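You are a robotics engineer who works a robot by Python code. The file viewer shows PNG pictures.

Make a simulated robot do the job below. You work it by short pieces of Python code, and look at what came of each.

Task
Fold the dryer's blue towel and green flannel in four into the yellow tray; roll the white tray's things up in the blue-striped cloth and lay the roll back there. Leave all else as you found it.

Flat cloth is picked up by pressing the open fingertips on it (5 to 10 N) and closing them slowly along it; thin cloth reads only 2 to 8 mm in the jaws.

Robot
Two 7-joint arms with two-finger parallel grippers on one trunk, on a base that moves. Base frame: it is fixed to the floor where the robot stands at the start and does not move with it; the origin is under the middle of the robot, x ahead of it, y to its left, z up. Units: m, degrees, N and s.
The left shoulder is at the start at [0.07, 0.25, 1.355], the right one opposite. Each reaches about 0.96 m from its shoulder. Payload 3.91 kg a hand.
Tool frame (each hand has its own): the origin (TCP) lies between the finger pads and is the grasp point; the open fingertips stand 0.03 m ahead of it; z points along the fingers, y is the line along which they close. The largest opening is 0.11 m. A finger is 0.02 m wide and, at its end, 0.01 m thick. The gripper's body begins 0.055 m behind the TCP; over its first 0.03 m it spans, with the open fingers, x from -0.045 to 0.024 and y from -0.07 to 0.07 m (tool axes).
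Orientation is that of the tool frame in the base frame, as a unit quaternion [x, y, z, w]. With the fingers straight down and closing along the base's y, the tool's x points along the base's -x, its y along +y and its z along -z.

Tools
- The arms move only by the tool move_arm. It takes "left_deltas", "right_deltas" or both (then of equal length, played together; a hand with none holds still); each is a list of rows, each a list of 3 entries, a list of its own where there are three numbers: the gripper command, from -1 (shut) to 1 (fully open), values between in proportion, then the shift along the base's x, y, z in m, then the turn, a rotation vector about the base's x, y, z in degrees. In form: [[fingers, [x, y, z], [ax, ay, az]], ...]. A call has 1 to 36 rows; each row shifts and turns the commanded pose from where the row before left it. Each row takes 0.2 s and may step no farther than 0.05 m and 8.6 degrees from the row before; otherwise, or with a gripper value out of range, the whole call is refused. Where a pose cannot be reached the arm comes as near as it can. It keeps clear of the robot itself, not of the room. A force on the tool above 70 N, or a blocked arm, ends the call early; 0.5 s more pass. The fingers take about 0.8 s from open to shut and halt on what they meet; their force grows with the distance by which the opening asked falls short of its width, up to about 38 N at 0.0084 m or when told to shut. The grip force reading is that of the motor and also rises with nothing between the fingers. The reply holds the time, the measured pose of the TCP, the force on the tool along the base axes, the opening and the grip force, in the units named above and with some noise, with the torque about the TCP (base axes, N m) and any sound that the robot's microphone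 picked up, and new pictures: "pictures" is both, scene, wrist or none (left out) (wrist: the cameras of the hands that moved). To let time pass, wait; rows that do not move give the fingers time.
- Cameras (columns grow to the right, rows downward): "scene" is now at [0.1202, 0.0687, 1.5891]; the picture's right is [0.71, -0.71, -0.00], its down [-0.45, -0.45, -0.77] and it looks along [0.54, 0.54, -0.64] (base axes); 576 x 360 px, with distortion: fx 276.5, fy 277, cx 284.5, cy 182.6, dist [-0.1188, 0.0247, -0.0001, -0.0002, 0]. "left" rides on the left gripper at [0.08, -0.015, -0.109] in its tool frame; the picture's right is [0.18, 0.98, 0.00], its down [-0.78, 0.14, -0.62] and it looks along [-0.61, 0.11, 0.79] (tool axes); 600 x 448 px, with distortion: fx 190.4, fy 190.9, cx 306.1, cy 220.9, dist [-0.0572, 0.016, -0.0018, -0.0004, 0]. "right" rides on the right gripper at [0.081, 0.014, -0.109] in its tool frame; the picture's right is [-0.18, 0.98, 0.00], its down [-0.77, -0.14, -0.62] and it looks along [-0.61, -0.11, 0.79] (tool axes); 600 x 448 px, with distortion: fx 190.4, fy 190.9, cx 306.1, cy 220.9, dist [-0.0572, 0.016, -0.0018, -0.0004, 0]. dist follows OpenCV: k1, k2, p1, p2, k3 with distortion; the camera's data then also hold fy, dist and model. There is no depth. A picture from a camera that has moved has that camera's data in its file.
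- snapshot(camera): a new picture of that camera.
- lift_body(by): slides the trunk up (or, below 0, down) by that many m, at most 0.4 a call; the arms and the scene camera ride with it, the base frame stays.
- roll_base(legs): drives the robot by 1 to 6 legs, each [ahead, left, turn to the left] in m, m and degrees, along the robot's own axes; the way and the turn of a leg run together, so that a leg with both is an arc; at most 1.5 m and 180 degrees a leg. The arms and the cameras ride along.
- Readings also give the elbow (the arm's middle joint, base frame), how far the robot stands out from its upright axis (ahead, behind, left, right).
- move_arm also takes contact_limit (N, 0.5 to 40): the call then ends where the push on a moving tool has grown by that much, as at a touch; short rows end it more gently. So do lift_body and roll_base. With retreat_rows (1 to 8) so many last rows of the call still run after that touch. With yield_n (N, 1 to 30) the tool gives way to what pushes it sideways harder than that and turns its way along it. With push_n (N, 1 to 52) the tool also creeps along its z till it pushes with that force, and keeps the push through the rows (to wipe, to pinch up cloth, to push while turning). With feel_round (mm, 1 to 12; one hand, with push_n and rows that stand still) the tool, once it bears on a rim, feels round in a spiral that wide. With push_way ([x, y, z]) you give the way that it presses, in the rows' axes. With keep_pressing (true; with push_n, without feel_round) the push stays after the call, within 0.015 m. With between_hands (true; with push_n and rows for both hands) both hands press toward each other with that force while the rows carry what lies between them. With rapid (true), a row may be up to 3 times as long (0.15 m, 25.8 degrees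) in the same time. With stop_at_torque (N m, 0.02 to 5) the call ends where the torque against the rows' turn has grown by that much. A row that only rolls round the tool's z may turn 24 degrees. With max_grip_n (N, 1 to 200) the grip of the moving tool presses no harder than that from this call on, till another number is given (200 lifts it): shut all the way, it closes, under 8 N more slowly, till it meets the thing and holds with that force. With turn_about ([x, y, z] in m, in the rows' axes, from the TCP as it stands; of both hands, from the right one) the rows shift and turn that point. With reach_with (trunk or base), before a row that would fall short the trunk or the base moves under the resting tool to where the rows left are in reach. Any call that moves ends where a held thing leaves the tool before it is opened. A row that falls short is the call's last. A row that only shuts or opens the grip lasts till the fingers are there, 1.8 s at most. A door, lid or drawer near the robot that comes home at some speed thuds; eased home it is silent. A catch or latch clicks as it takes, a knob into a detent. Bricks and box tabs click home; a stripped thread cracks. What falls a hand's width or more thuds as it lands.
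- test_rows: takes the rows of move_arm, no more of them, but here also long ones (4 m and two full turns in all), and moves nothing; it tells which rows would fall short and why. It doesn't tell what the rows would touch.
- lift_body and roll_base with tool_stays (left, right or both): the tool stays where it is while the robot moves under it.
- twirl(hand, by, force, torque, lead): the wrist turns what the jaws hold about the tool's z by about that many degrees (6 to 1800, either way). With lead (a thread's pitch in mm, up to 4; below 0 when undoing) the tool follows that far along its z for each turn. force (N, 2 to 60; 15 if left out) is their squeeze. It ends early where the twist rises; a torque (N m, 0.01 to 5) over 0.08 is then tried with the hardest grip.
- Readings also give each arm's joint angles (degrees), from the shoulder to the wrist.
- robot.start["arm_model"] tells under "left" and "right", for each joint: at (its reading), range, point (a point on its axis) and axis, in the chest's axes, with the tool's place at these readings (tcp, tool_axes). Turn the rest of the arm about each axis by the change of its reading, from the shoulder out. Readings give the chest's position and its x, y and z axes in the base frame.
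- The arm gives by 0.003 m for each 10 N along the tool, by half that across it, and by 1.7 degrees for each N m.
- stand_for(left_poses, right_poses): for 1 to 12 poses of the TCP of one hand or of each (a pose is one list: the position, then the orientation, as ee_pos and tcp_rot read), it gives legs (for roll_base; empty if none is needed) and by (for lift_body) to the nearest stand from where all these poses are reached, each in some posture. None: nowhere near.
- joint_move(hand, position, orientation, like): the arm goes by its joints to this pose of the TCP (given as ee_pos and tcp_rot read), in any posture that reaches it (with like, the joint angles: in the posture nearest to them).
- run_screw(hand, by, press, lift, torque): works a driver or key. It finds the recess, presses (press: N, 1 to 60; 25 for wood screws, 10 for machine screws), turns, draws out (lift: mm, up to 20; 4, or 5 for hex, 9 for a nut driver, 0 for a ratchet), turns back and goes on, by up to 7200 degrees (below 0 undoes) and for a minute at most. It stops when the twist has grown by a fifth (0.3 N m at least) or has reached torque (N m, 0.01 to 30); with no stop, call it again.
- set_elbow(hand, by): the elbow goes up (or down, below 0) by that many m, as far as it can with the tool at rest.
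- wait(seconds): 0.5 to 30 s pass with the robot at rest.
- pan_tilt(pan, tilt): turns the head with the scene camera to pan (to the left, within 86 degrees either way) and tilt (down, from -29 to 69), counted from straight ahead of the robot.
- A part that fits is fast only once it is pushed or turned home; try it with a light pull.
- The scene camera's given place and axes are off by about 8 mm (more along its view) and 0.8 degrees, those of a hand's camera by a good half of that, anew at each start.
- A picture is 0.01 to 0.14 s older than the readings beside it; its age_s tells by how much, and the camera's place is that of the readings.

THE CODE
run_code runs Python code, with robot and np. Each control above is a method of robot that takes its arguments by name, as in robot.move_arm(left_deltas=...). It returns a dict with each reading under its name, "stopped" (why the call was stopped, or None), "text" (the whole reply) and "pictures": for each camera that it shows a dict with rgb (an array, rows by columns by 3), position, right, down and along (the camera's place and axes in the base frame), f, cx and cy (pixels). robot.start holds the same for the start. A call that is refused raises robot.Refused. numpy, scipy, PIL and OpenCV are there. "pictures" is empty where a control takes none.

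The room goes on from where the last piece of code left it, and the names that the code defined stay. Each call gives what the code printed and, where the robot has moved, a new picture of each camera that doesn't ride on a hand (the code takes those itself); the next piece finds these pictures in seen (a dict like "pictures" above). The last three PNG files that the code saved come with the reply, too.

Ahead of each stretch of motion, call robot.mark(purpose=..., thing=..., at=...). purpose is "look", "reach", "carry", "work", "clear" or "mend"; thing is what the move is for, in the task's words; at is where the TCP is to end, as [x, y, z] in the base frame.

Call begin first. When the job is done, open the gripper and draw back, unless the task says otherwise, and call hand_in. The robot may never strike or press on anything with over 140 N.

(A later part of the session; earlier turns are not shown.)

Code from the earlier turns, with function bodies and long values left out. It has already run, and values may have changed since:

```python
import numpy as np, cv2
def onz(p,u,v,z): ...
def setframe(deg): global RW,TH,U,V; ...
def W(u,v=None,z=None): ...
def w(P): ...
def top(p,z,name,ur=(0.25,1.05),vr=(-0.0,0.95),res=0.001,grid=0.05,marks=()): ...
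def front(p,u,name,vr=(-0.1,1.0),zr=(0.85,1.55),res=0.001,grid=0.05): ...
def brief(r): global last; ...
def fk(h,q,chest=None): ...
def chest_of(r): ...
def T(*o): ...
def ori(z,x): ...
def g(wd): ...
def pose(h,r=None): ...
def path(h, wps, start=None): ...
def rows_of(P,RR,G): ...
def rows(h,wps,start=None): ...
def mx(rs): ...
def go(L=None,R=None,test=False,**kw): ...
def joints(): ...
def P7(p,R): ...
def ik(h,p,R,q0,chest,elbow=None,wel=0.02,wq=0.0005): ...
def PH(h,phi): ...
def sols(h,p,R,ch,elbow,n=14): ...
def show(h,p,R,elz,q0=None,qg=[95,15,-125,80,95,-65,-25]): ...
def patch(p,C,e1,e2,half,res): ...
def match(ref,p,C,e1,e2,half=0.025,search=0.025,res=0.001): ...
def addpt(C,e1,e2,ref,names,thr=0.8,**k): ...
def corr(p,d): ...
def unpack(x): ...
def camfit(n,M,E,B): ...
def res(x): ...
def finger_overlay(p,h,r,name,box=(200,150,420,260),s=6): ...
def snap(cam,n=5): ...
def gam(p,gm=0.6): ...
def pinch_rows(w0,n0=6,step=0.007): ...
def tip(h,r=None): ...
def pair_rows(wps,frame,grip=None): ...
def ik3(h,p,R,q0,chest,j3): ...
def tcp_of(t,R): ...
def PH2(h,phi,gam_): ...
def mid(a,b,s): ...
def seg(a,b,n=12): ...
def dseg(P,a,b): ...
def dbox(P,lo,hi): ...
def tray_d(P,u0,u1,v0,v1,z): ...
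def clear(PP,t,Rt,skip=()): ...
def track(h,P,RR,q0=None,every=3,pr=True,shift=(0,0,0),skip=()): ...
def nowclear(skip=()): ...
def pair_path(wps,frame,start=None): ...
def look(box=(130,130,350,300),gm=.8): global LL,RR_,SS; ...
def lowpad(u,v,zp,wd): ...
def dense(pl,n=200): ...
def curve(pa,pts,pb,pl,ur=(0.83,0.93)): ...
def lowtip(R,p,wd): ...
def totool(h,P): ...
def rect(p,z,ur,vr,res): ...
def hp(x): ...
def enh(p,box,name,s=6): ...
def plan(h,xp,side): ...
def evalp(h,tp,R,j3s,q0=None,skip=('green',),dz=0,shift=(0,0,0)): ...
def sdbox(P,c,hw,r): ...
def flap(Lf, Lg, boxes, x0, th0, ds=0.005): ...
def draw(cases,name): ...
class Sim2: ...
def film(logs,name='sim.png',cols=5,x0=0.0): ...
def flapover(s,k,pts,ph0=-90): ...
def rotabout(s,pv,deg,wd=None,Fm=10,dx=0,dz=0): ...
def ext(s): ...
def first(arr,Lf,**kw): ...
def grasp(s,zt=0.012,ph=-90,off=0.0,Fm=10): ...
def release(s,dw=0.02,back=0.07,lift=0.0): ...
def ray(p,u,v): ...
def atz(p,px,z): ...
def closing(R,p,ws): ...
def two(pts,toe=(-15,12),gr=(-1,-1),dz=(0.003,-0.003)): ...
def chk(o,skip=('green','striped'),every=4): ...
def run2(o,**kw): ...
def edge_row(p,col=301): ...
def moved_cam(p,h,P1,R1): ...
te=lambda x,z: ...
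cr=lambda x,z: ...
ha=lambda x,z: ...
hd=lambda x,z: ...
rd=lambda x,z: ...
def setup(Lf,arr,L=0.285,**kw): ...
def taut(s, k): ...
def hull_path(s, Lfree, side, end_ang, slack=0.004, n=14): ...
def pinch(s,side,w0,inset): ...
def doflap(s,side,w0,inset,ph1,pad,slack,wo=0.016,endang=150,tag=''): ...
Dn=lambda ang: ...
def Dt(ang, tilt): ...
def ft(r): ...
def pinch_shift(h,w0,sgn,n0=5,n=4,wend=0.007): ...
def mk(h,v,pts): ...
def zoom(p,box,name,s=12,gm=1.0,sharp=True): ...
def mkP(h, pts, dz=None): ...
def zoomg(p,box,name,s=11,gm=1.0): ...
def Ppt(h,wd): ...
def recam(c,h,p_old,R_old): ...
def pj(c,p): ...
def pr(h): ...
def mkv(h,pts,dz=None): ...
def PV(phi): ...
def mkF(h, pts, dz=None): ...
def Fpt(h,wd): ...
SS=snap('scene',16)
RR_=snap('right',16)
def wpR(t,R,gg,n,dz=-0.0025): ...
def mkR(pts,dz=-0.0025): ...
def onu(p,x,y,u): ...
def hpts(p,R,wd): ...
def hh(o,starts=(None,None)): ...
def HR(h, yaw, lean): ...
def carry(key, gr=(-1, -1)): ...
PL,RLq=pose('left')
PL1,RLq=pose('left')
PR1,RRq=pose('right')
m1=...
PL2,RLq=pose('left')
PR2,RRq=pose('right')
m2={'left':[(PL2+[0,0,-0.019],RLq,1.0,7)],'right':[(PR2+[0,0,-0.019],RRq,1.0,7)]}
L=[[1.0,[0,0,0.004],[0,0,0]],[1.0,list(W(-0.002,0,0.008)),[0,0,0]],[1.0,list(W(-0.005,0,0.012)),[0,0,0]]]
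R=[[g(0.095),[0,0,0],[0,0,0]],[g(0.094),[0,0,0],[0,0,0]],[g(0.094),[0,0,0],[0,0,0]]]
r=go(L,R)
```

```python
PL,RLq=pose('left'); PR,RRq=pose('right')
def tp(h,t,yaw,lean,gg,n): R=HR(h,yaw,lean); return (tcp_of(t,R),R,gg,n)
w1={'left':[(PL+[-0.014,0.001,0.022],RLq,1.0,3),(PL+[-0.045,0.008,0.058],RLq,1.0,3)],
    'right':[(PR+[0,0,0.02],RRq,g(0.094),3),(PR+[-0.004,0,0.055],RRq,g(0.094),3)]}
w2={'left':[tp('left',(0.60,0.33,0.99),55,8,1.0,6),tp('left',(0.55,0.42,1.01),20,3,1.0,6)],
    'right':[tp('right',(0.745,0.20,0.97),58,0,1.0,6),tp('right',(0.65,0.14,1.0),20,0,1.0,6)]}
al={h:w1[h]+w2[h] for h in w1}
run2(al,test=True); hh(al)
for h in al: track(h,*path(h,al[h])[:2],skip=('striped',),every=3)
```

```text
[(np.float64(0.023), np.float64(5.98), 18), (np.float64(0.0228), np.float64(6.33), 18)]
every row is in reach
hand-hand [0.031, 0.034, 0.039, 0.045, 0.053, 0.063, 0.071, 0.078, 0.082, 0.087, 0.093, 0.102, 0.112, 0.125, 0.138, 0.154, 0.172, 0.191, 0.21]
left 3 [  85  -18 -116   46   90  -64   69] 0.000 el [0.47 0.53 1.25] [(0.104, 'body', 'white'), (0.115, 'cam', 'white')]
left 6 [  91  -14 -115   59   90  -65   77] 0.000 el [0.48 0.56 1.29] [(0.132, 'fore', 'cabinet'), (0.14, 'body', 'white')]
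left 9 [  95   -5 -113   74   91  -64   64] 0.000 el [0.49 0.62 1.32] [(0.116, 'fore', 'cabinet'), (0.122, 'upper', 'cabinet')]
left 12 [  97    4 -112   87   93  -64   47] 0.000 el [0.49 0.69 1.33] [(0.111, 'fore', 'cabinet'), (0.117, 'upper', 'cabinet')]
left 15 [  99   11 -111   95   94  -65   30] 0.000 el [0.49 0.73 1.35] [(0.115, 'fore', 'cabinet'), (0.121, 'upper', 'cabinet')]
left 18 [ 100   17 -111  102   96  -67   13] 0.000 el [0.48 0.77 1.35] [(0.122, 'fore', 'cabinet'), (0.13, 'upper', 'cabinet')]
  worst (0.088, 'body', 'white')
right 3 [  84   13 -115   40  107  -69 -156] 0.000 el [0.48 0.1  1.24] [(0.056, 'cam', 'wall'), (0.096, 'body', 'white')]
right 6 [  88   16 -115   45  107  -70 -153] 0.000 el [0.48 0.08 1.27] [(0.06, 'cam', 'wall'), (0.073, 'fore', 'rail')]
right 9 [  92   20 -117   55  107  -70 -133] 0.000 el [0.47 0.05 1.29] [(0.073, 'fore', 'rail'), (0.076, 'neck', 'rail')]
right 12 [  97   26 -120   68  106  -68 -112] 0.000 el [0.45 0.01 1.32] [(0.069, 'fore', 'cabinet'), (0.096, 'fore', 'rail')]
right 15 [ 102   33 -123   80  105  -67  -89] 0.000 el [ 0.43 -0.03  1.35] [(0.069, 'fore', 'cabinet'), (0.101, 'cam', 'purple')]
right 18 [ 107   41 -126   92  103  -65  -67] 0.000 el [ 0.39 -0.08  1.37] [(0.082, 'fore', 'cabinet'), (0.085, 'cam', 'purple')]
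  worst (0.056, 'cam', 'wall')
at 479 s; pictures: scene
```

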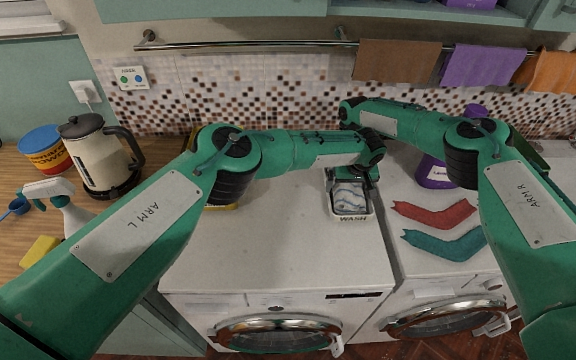

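```python
robot.mark(purpose='clear',thing='the roll and white tray',at=list(W(*w2['left'][-1][0])))
r=run2(w1,contact_limit=2.5)
print([l for l in r['text'].split('\n') if 'reach' in l or 'sound' in l]); print(tip('left'),tip('right'))
look(box=(260,110,420,260))
```

```text
t=482.7 stopped=None
 left room [0.6543 0.2379 0.9743] F [0.5 0.2 0.3] w=0.1099 g=0.0
 right room [0.8018 0.225  0.9584] F [ 0.   0.1 -0.3] w=0.0945 g=0.1
[]
[0.6614 0.2381 0.9451] [0.8019 0.225  0.9284]
at 483 s; pictures: scene, l.png, r.png, s.png
```

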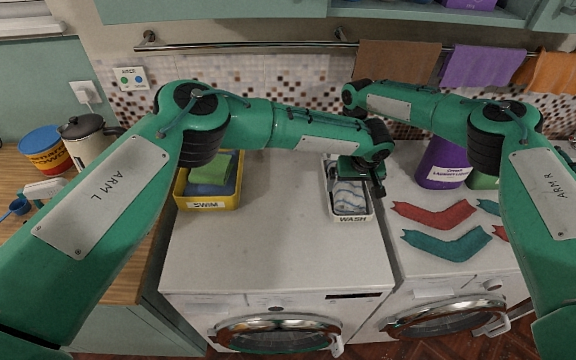

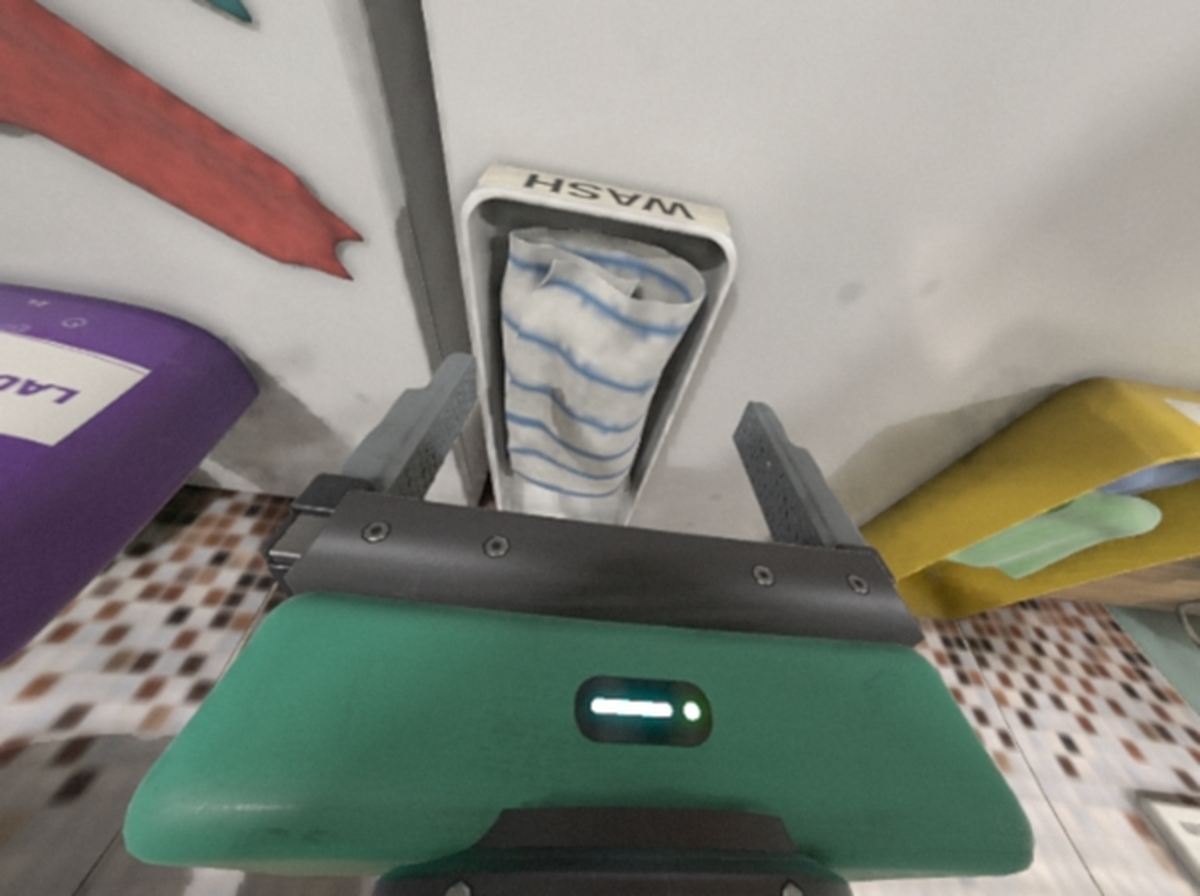

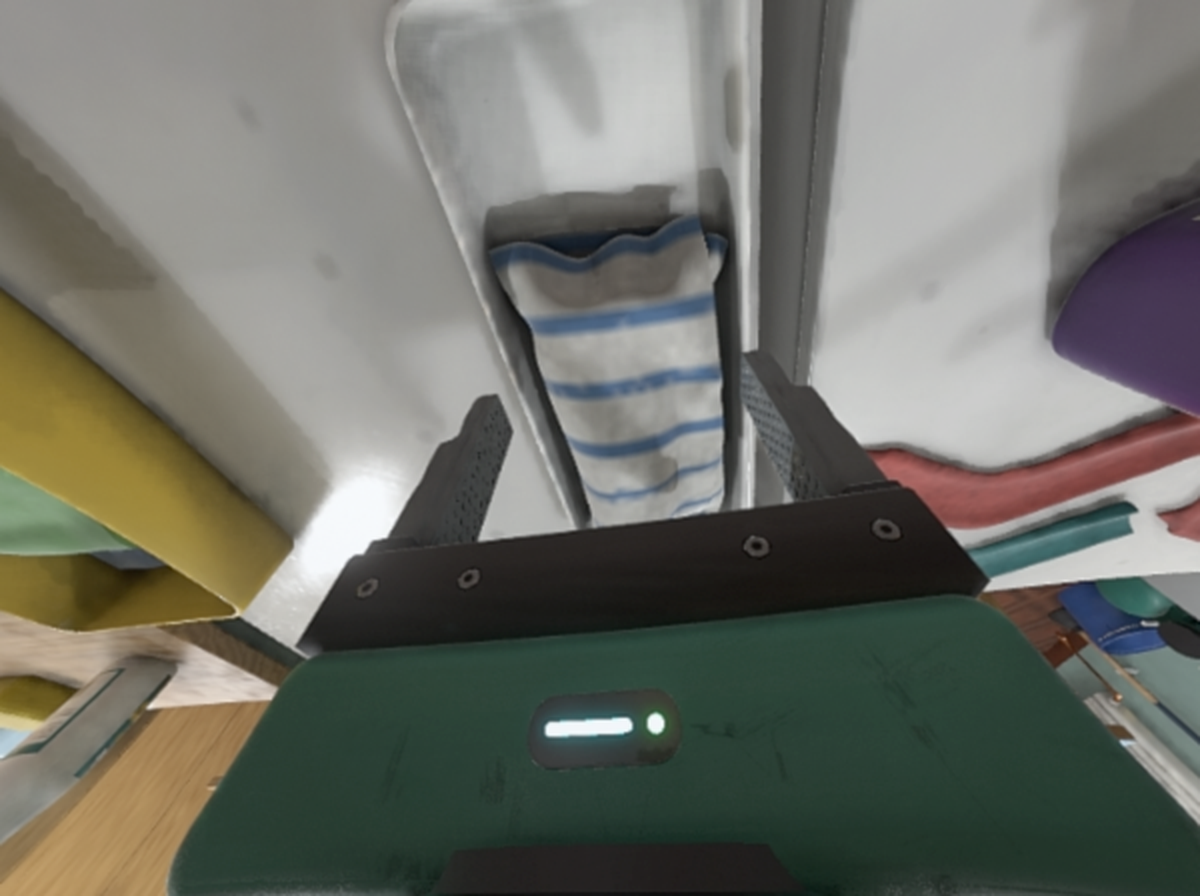

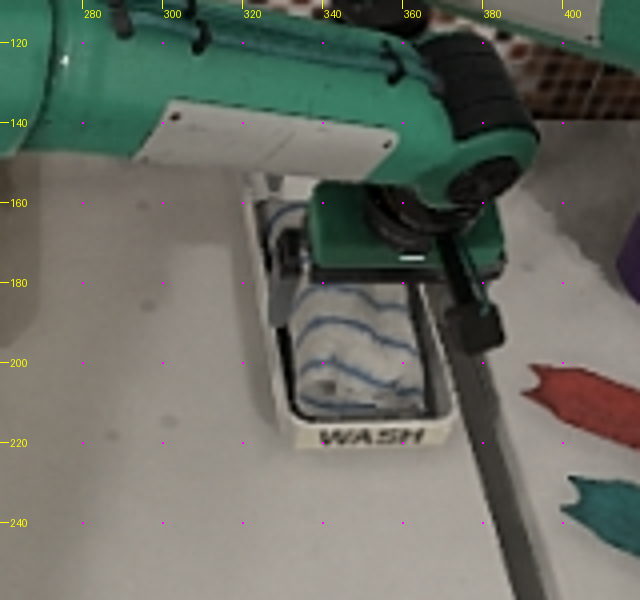

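```python
w2={'left':[tp('left',(0.60,0.33,0.985),55,8,1.0,6),tp('left',(0.53,0.43,1.0),20,3,1.0,6)],
    'right':[tp('right',(0.74,0.20,0.96),58,0,1.0,6),tp('right',(0.63,0.13,0.98),20,0,1.0,6)]}
for h in w2: track(h,*path(h,w2[h])[:2],skip=('striped',),every=6)
robot.mark(purpose='clear',thing='the roll and white tray',at=list(W(*w2['left'][-1][0])))
r=run2(w2)
print([l for l in r['text'].split('\n') if 'reach' in l or 'sound' in l]); print(tip('left'),tip('right')); nowclear(('striped',))
look(box=(160,120,400,240))
```

```text
left 6 [  97    4 -112   87   92  -63   47] 0.000 el [0.49 0.69 1.33] [(0.112, 'fore', 'cabinet'), (0.116, 'upper', 'cabinet')]
left 12 [ 100   18 -113  106   94  -66   16] 0.000 el [0.48 0.78 1.35] [(0.132, 'fore', 'cabinet'), (0.133, 'upper', 'cabinet')]
  worst (0.112, 'fore', 'cabinet')
right 6 [  95   27 -118   69  104  -68 -111] 0.000 el [0.45 0.01 1.31] [(0.078, 'fore', 'cabinet'), (0.104, 'fore', 'rail')]
right 12 [ 105   44 -125   95   99  -65  -65] 0.000 el [ 0.38 -0.09  1.36] [(0.085, 'cam', 'purple'), (0.108, 'fore', 'cabinet')]
  worst (0.068, 'cam', 'wall')
t=486.1 stopped=None
 left room [0.5292 0.4308 1.0301] F [0.1 0.4 0.1] w=0.1099 g=0.0
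 right room [0.6298 0.1297 1.01  ] F [ 0.1  0.3 -0.1] w=0.1099 g=0.0
[]
[0.5296 0.4292 1.0001] [0.6298 0.1298 0.98  ]
left [(0.135, 'fore', 'cabinet'), (0.135, 'upper', 'cabinet'), (0.14, 'upper', 'spray')]
right [(0.086, 'cam', 'purple'), (0.11, 'fore', 'cabinet'), (0.118, 'neck', 'cabinet')]
at 486 s; pictures: scene, l.png, r.png, s.png
```

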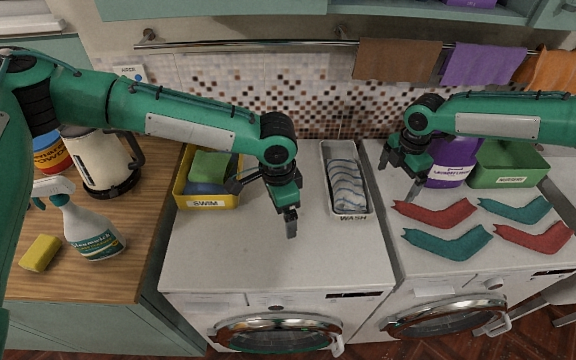

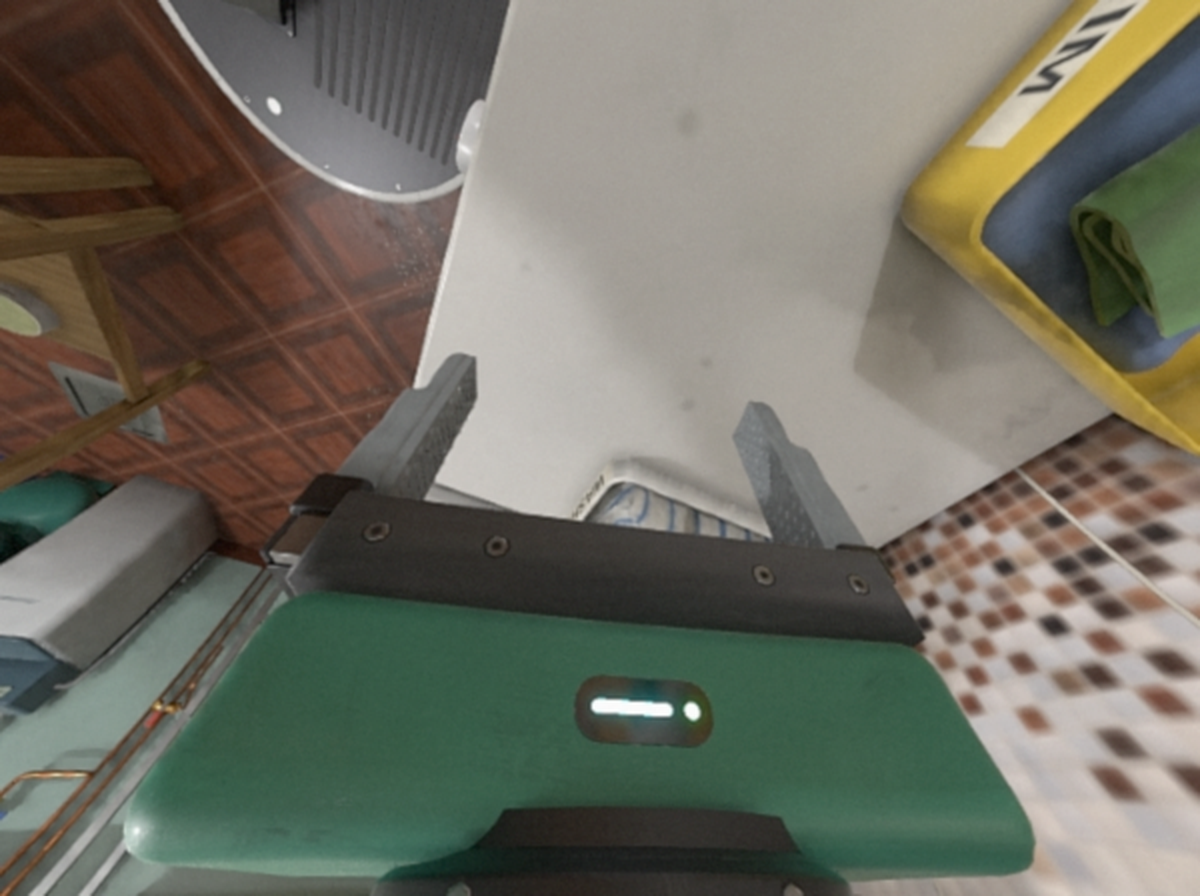

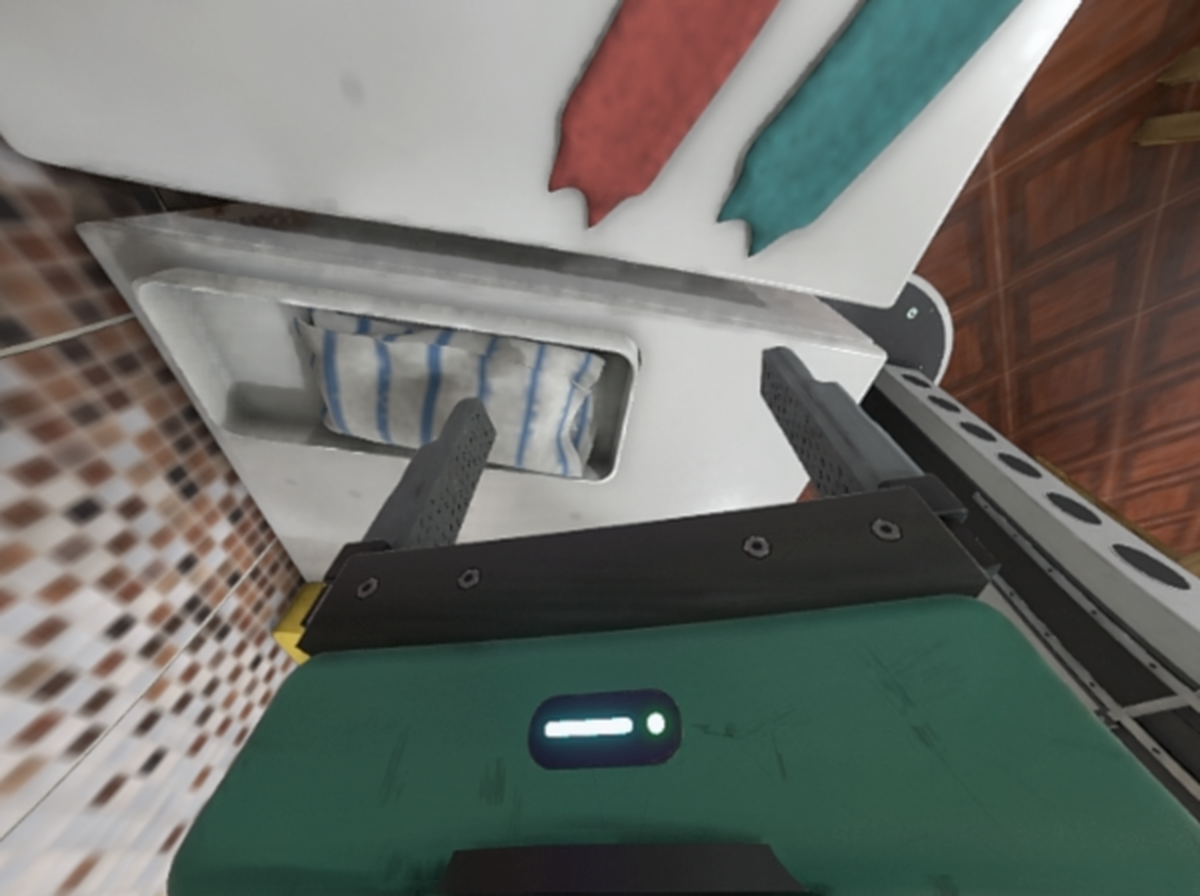

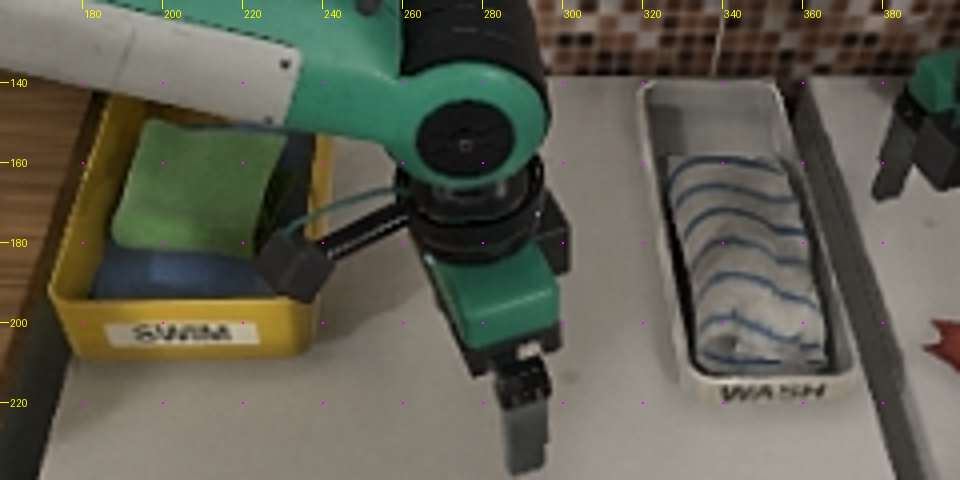

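```python
A=snap('right')
r=robot.wait(seconds=3); brief(r)
look()
print('change',np.abs(A['rgb'][140:245,130:330].astype(float)-RR_['rgb'][140:245,130:330]).mean())
zoomg(RR_,(130,135,330,250),'r.png',7,0.9)
zoomg(SS,(310,132,385,228),'s.png',10,0.9)
zoomg(SS,(165,125,255,215),'l.png',10,0.9)
print('tray',[w(onz(SS,x,y,0.88)).round(3) for x,y in [(333,215),(370,213.5),(321,141),(352,140)]])
```

```text
t=489.1 stopped=None
 left room [0.5295 0.4308 1.0299] F [0.2 0.3 0.1] w=0.1099 g=0.1
 right room [0.6301 0.1298 1.0098] F [ 0.2  0.2 -0.1] w=0.1099 g=0.1
change 2.072206349206349
tray [array([0.611, 0.281, 0.88 ]), array([0.614, 0.174, 0.88 ]), array([0.936, 0.282, 0.88 ]), array([0.942, 0.167, 0.88 ])]
at 489 s; pictures: scene, r.png, s.png, l.png
```

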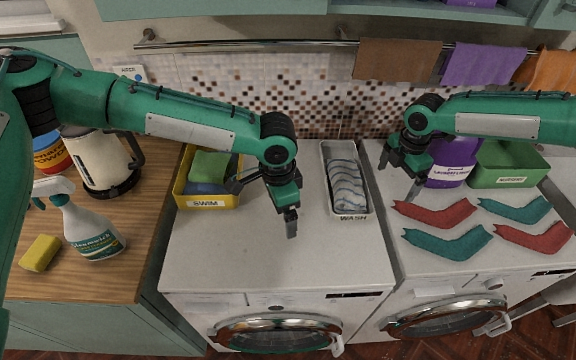

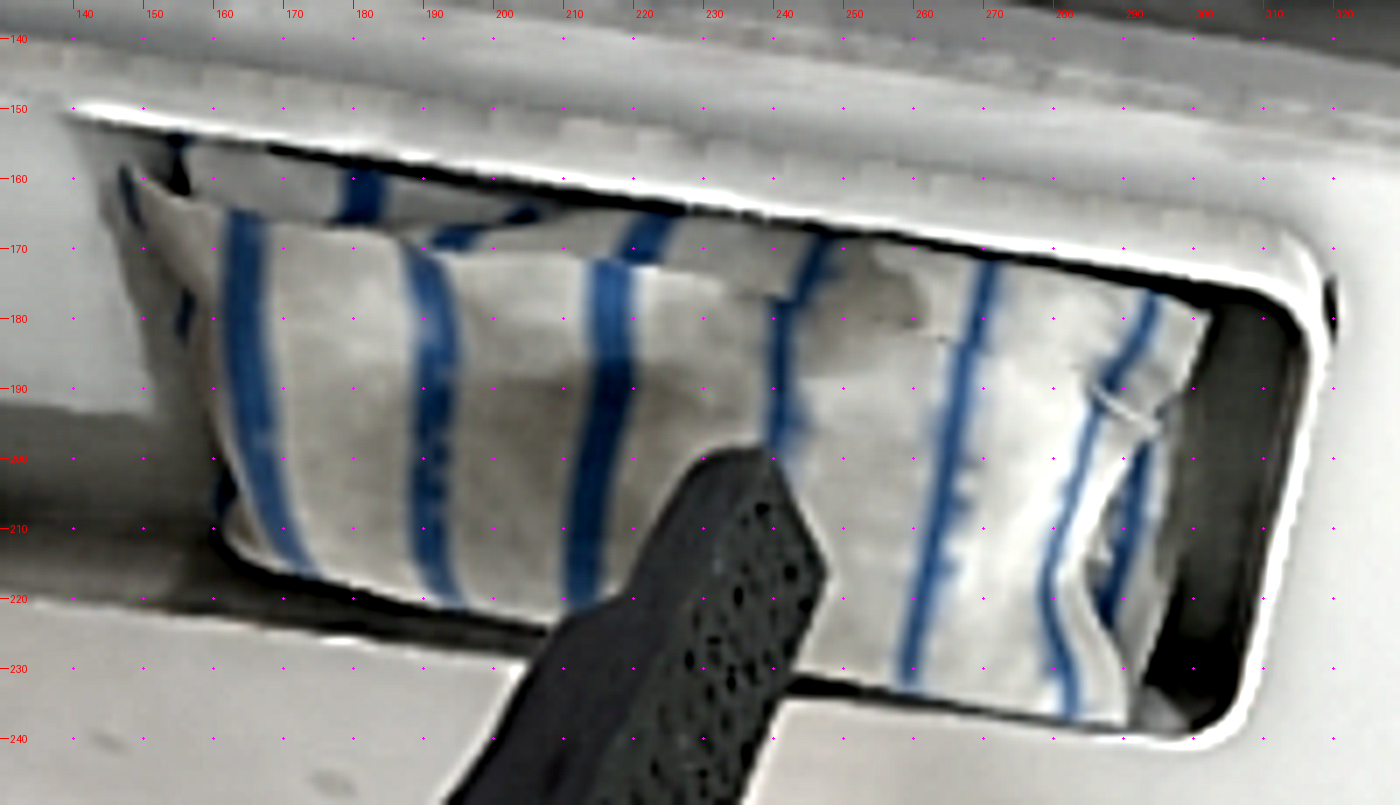

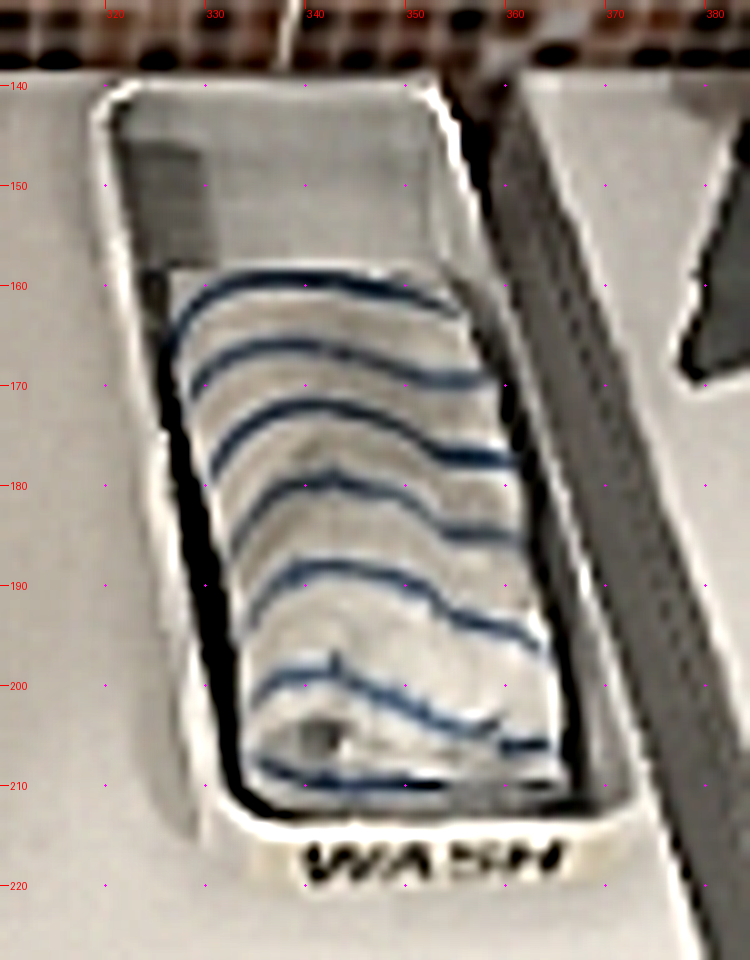

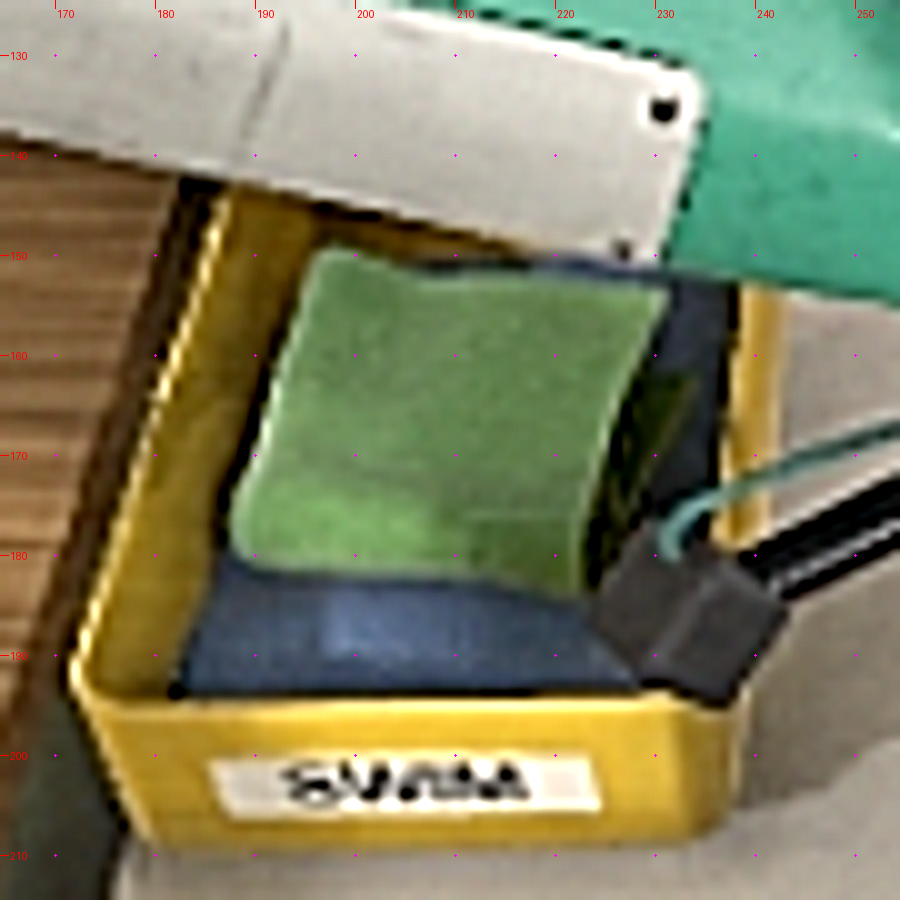

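Request:
hand_in()

```text
Handed in.
```

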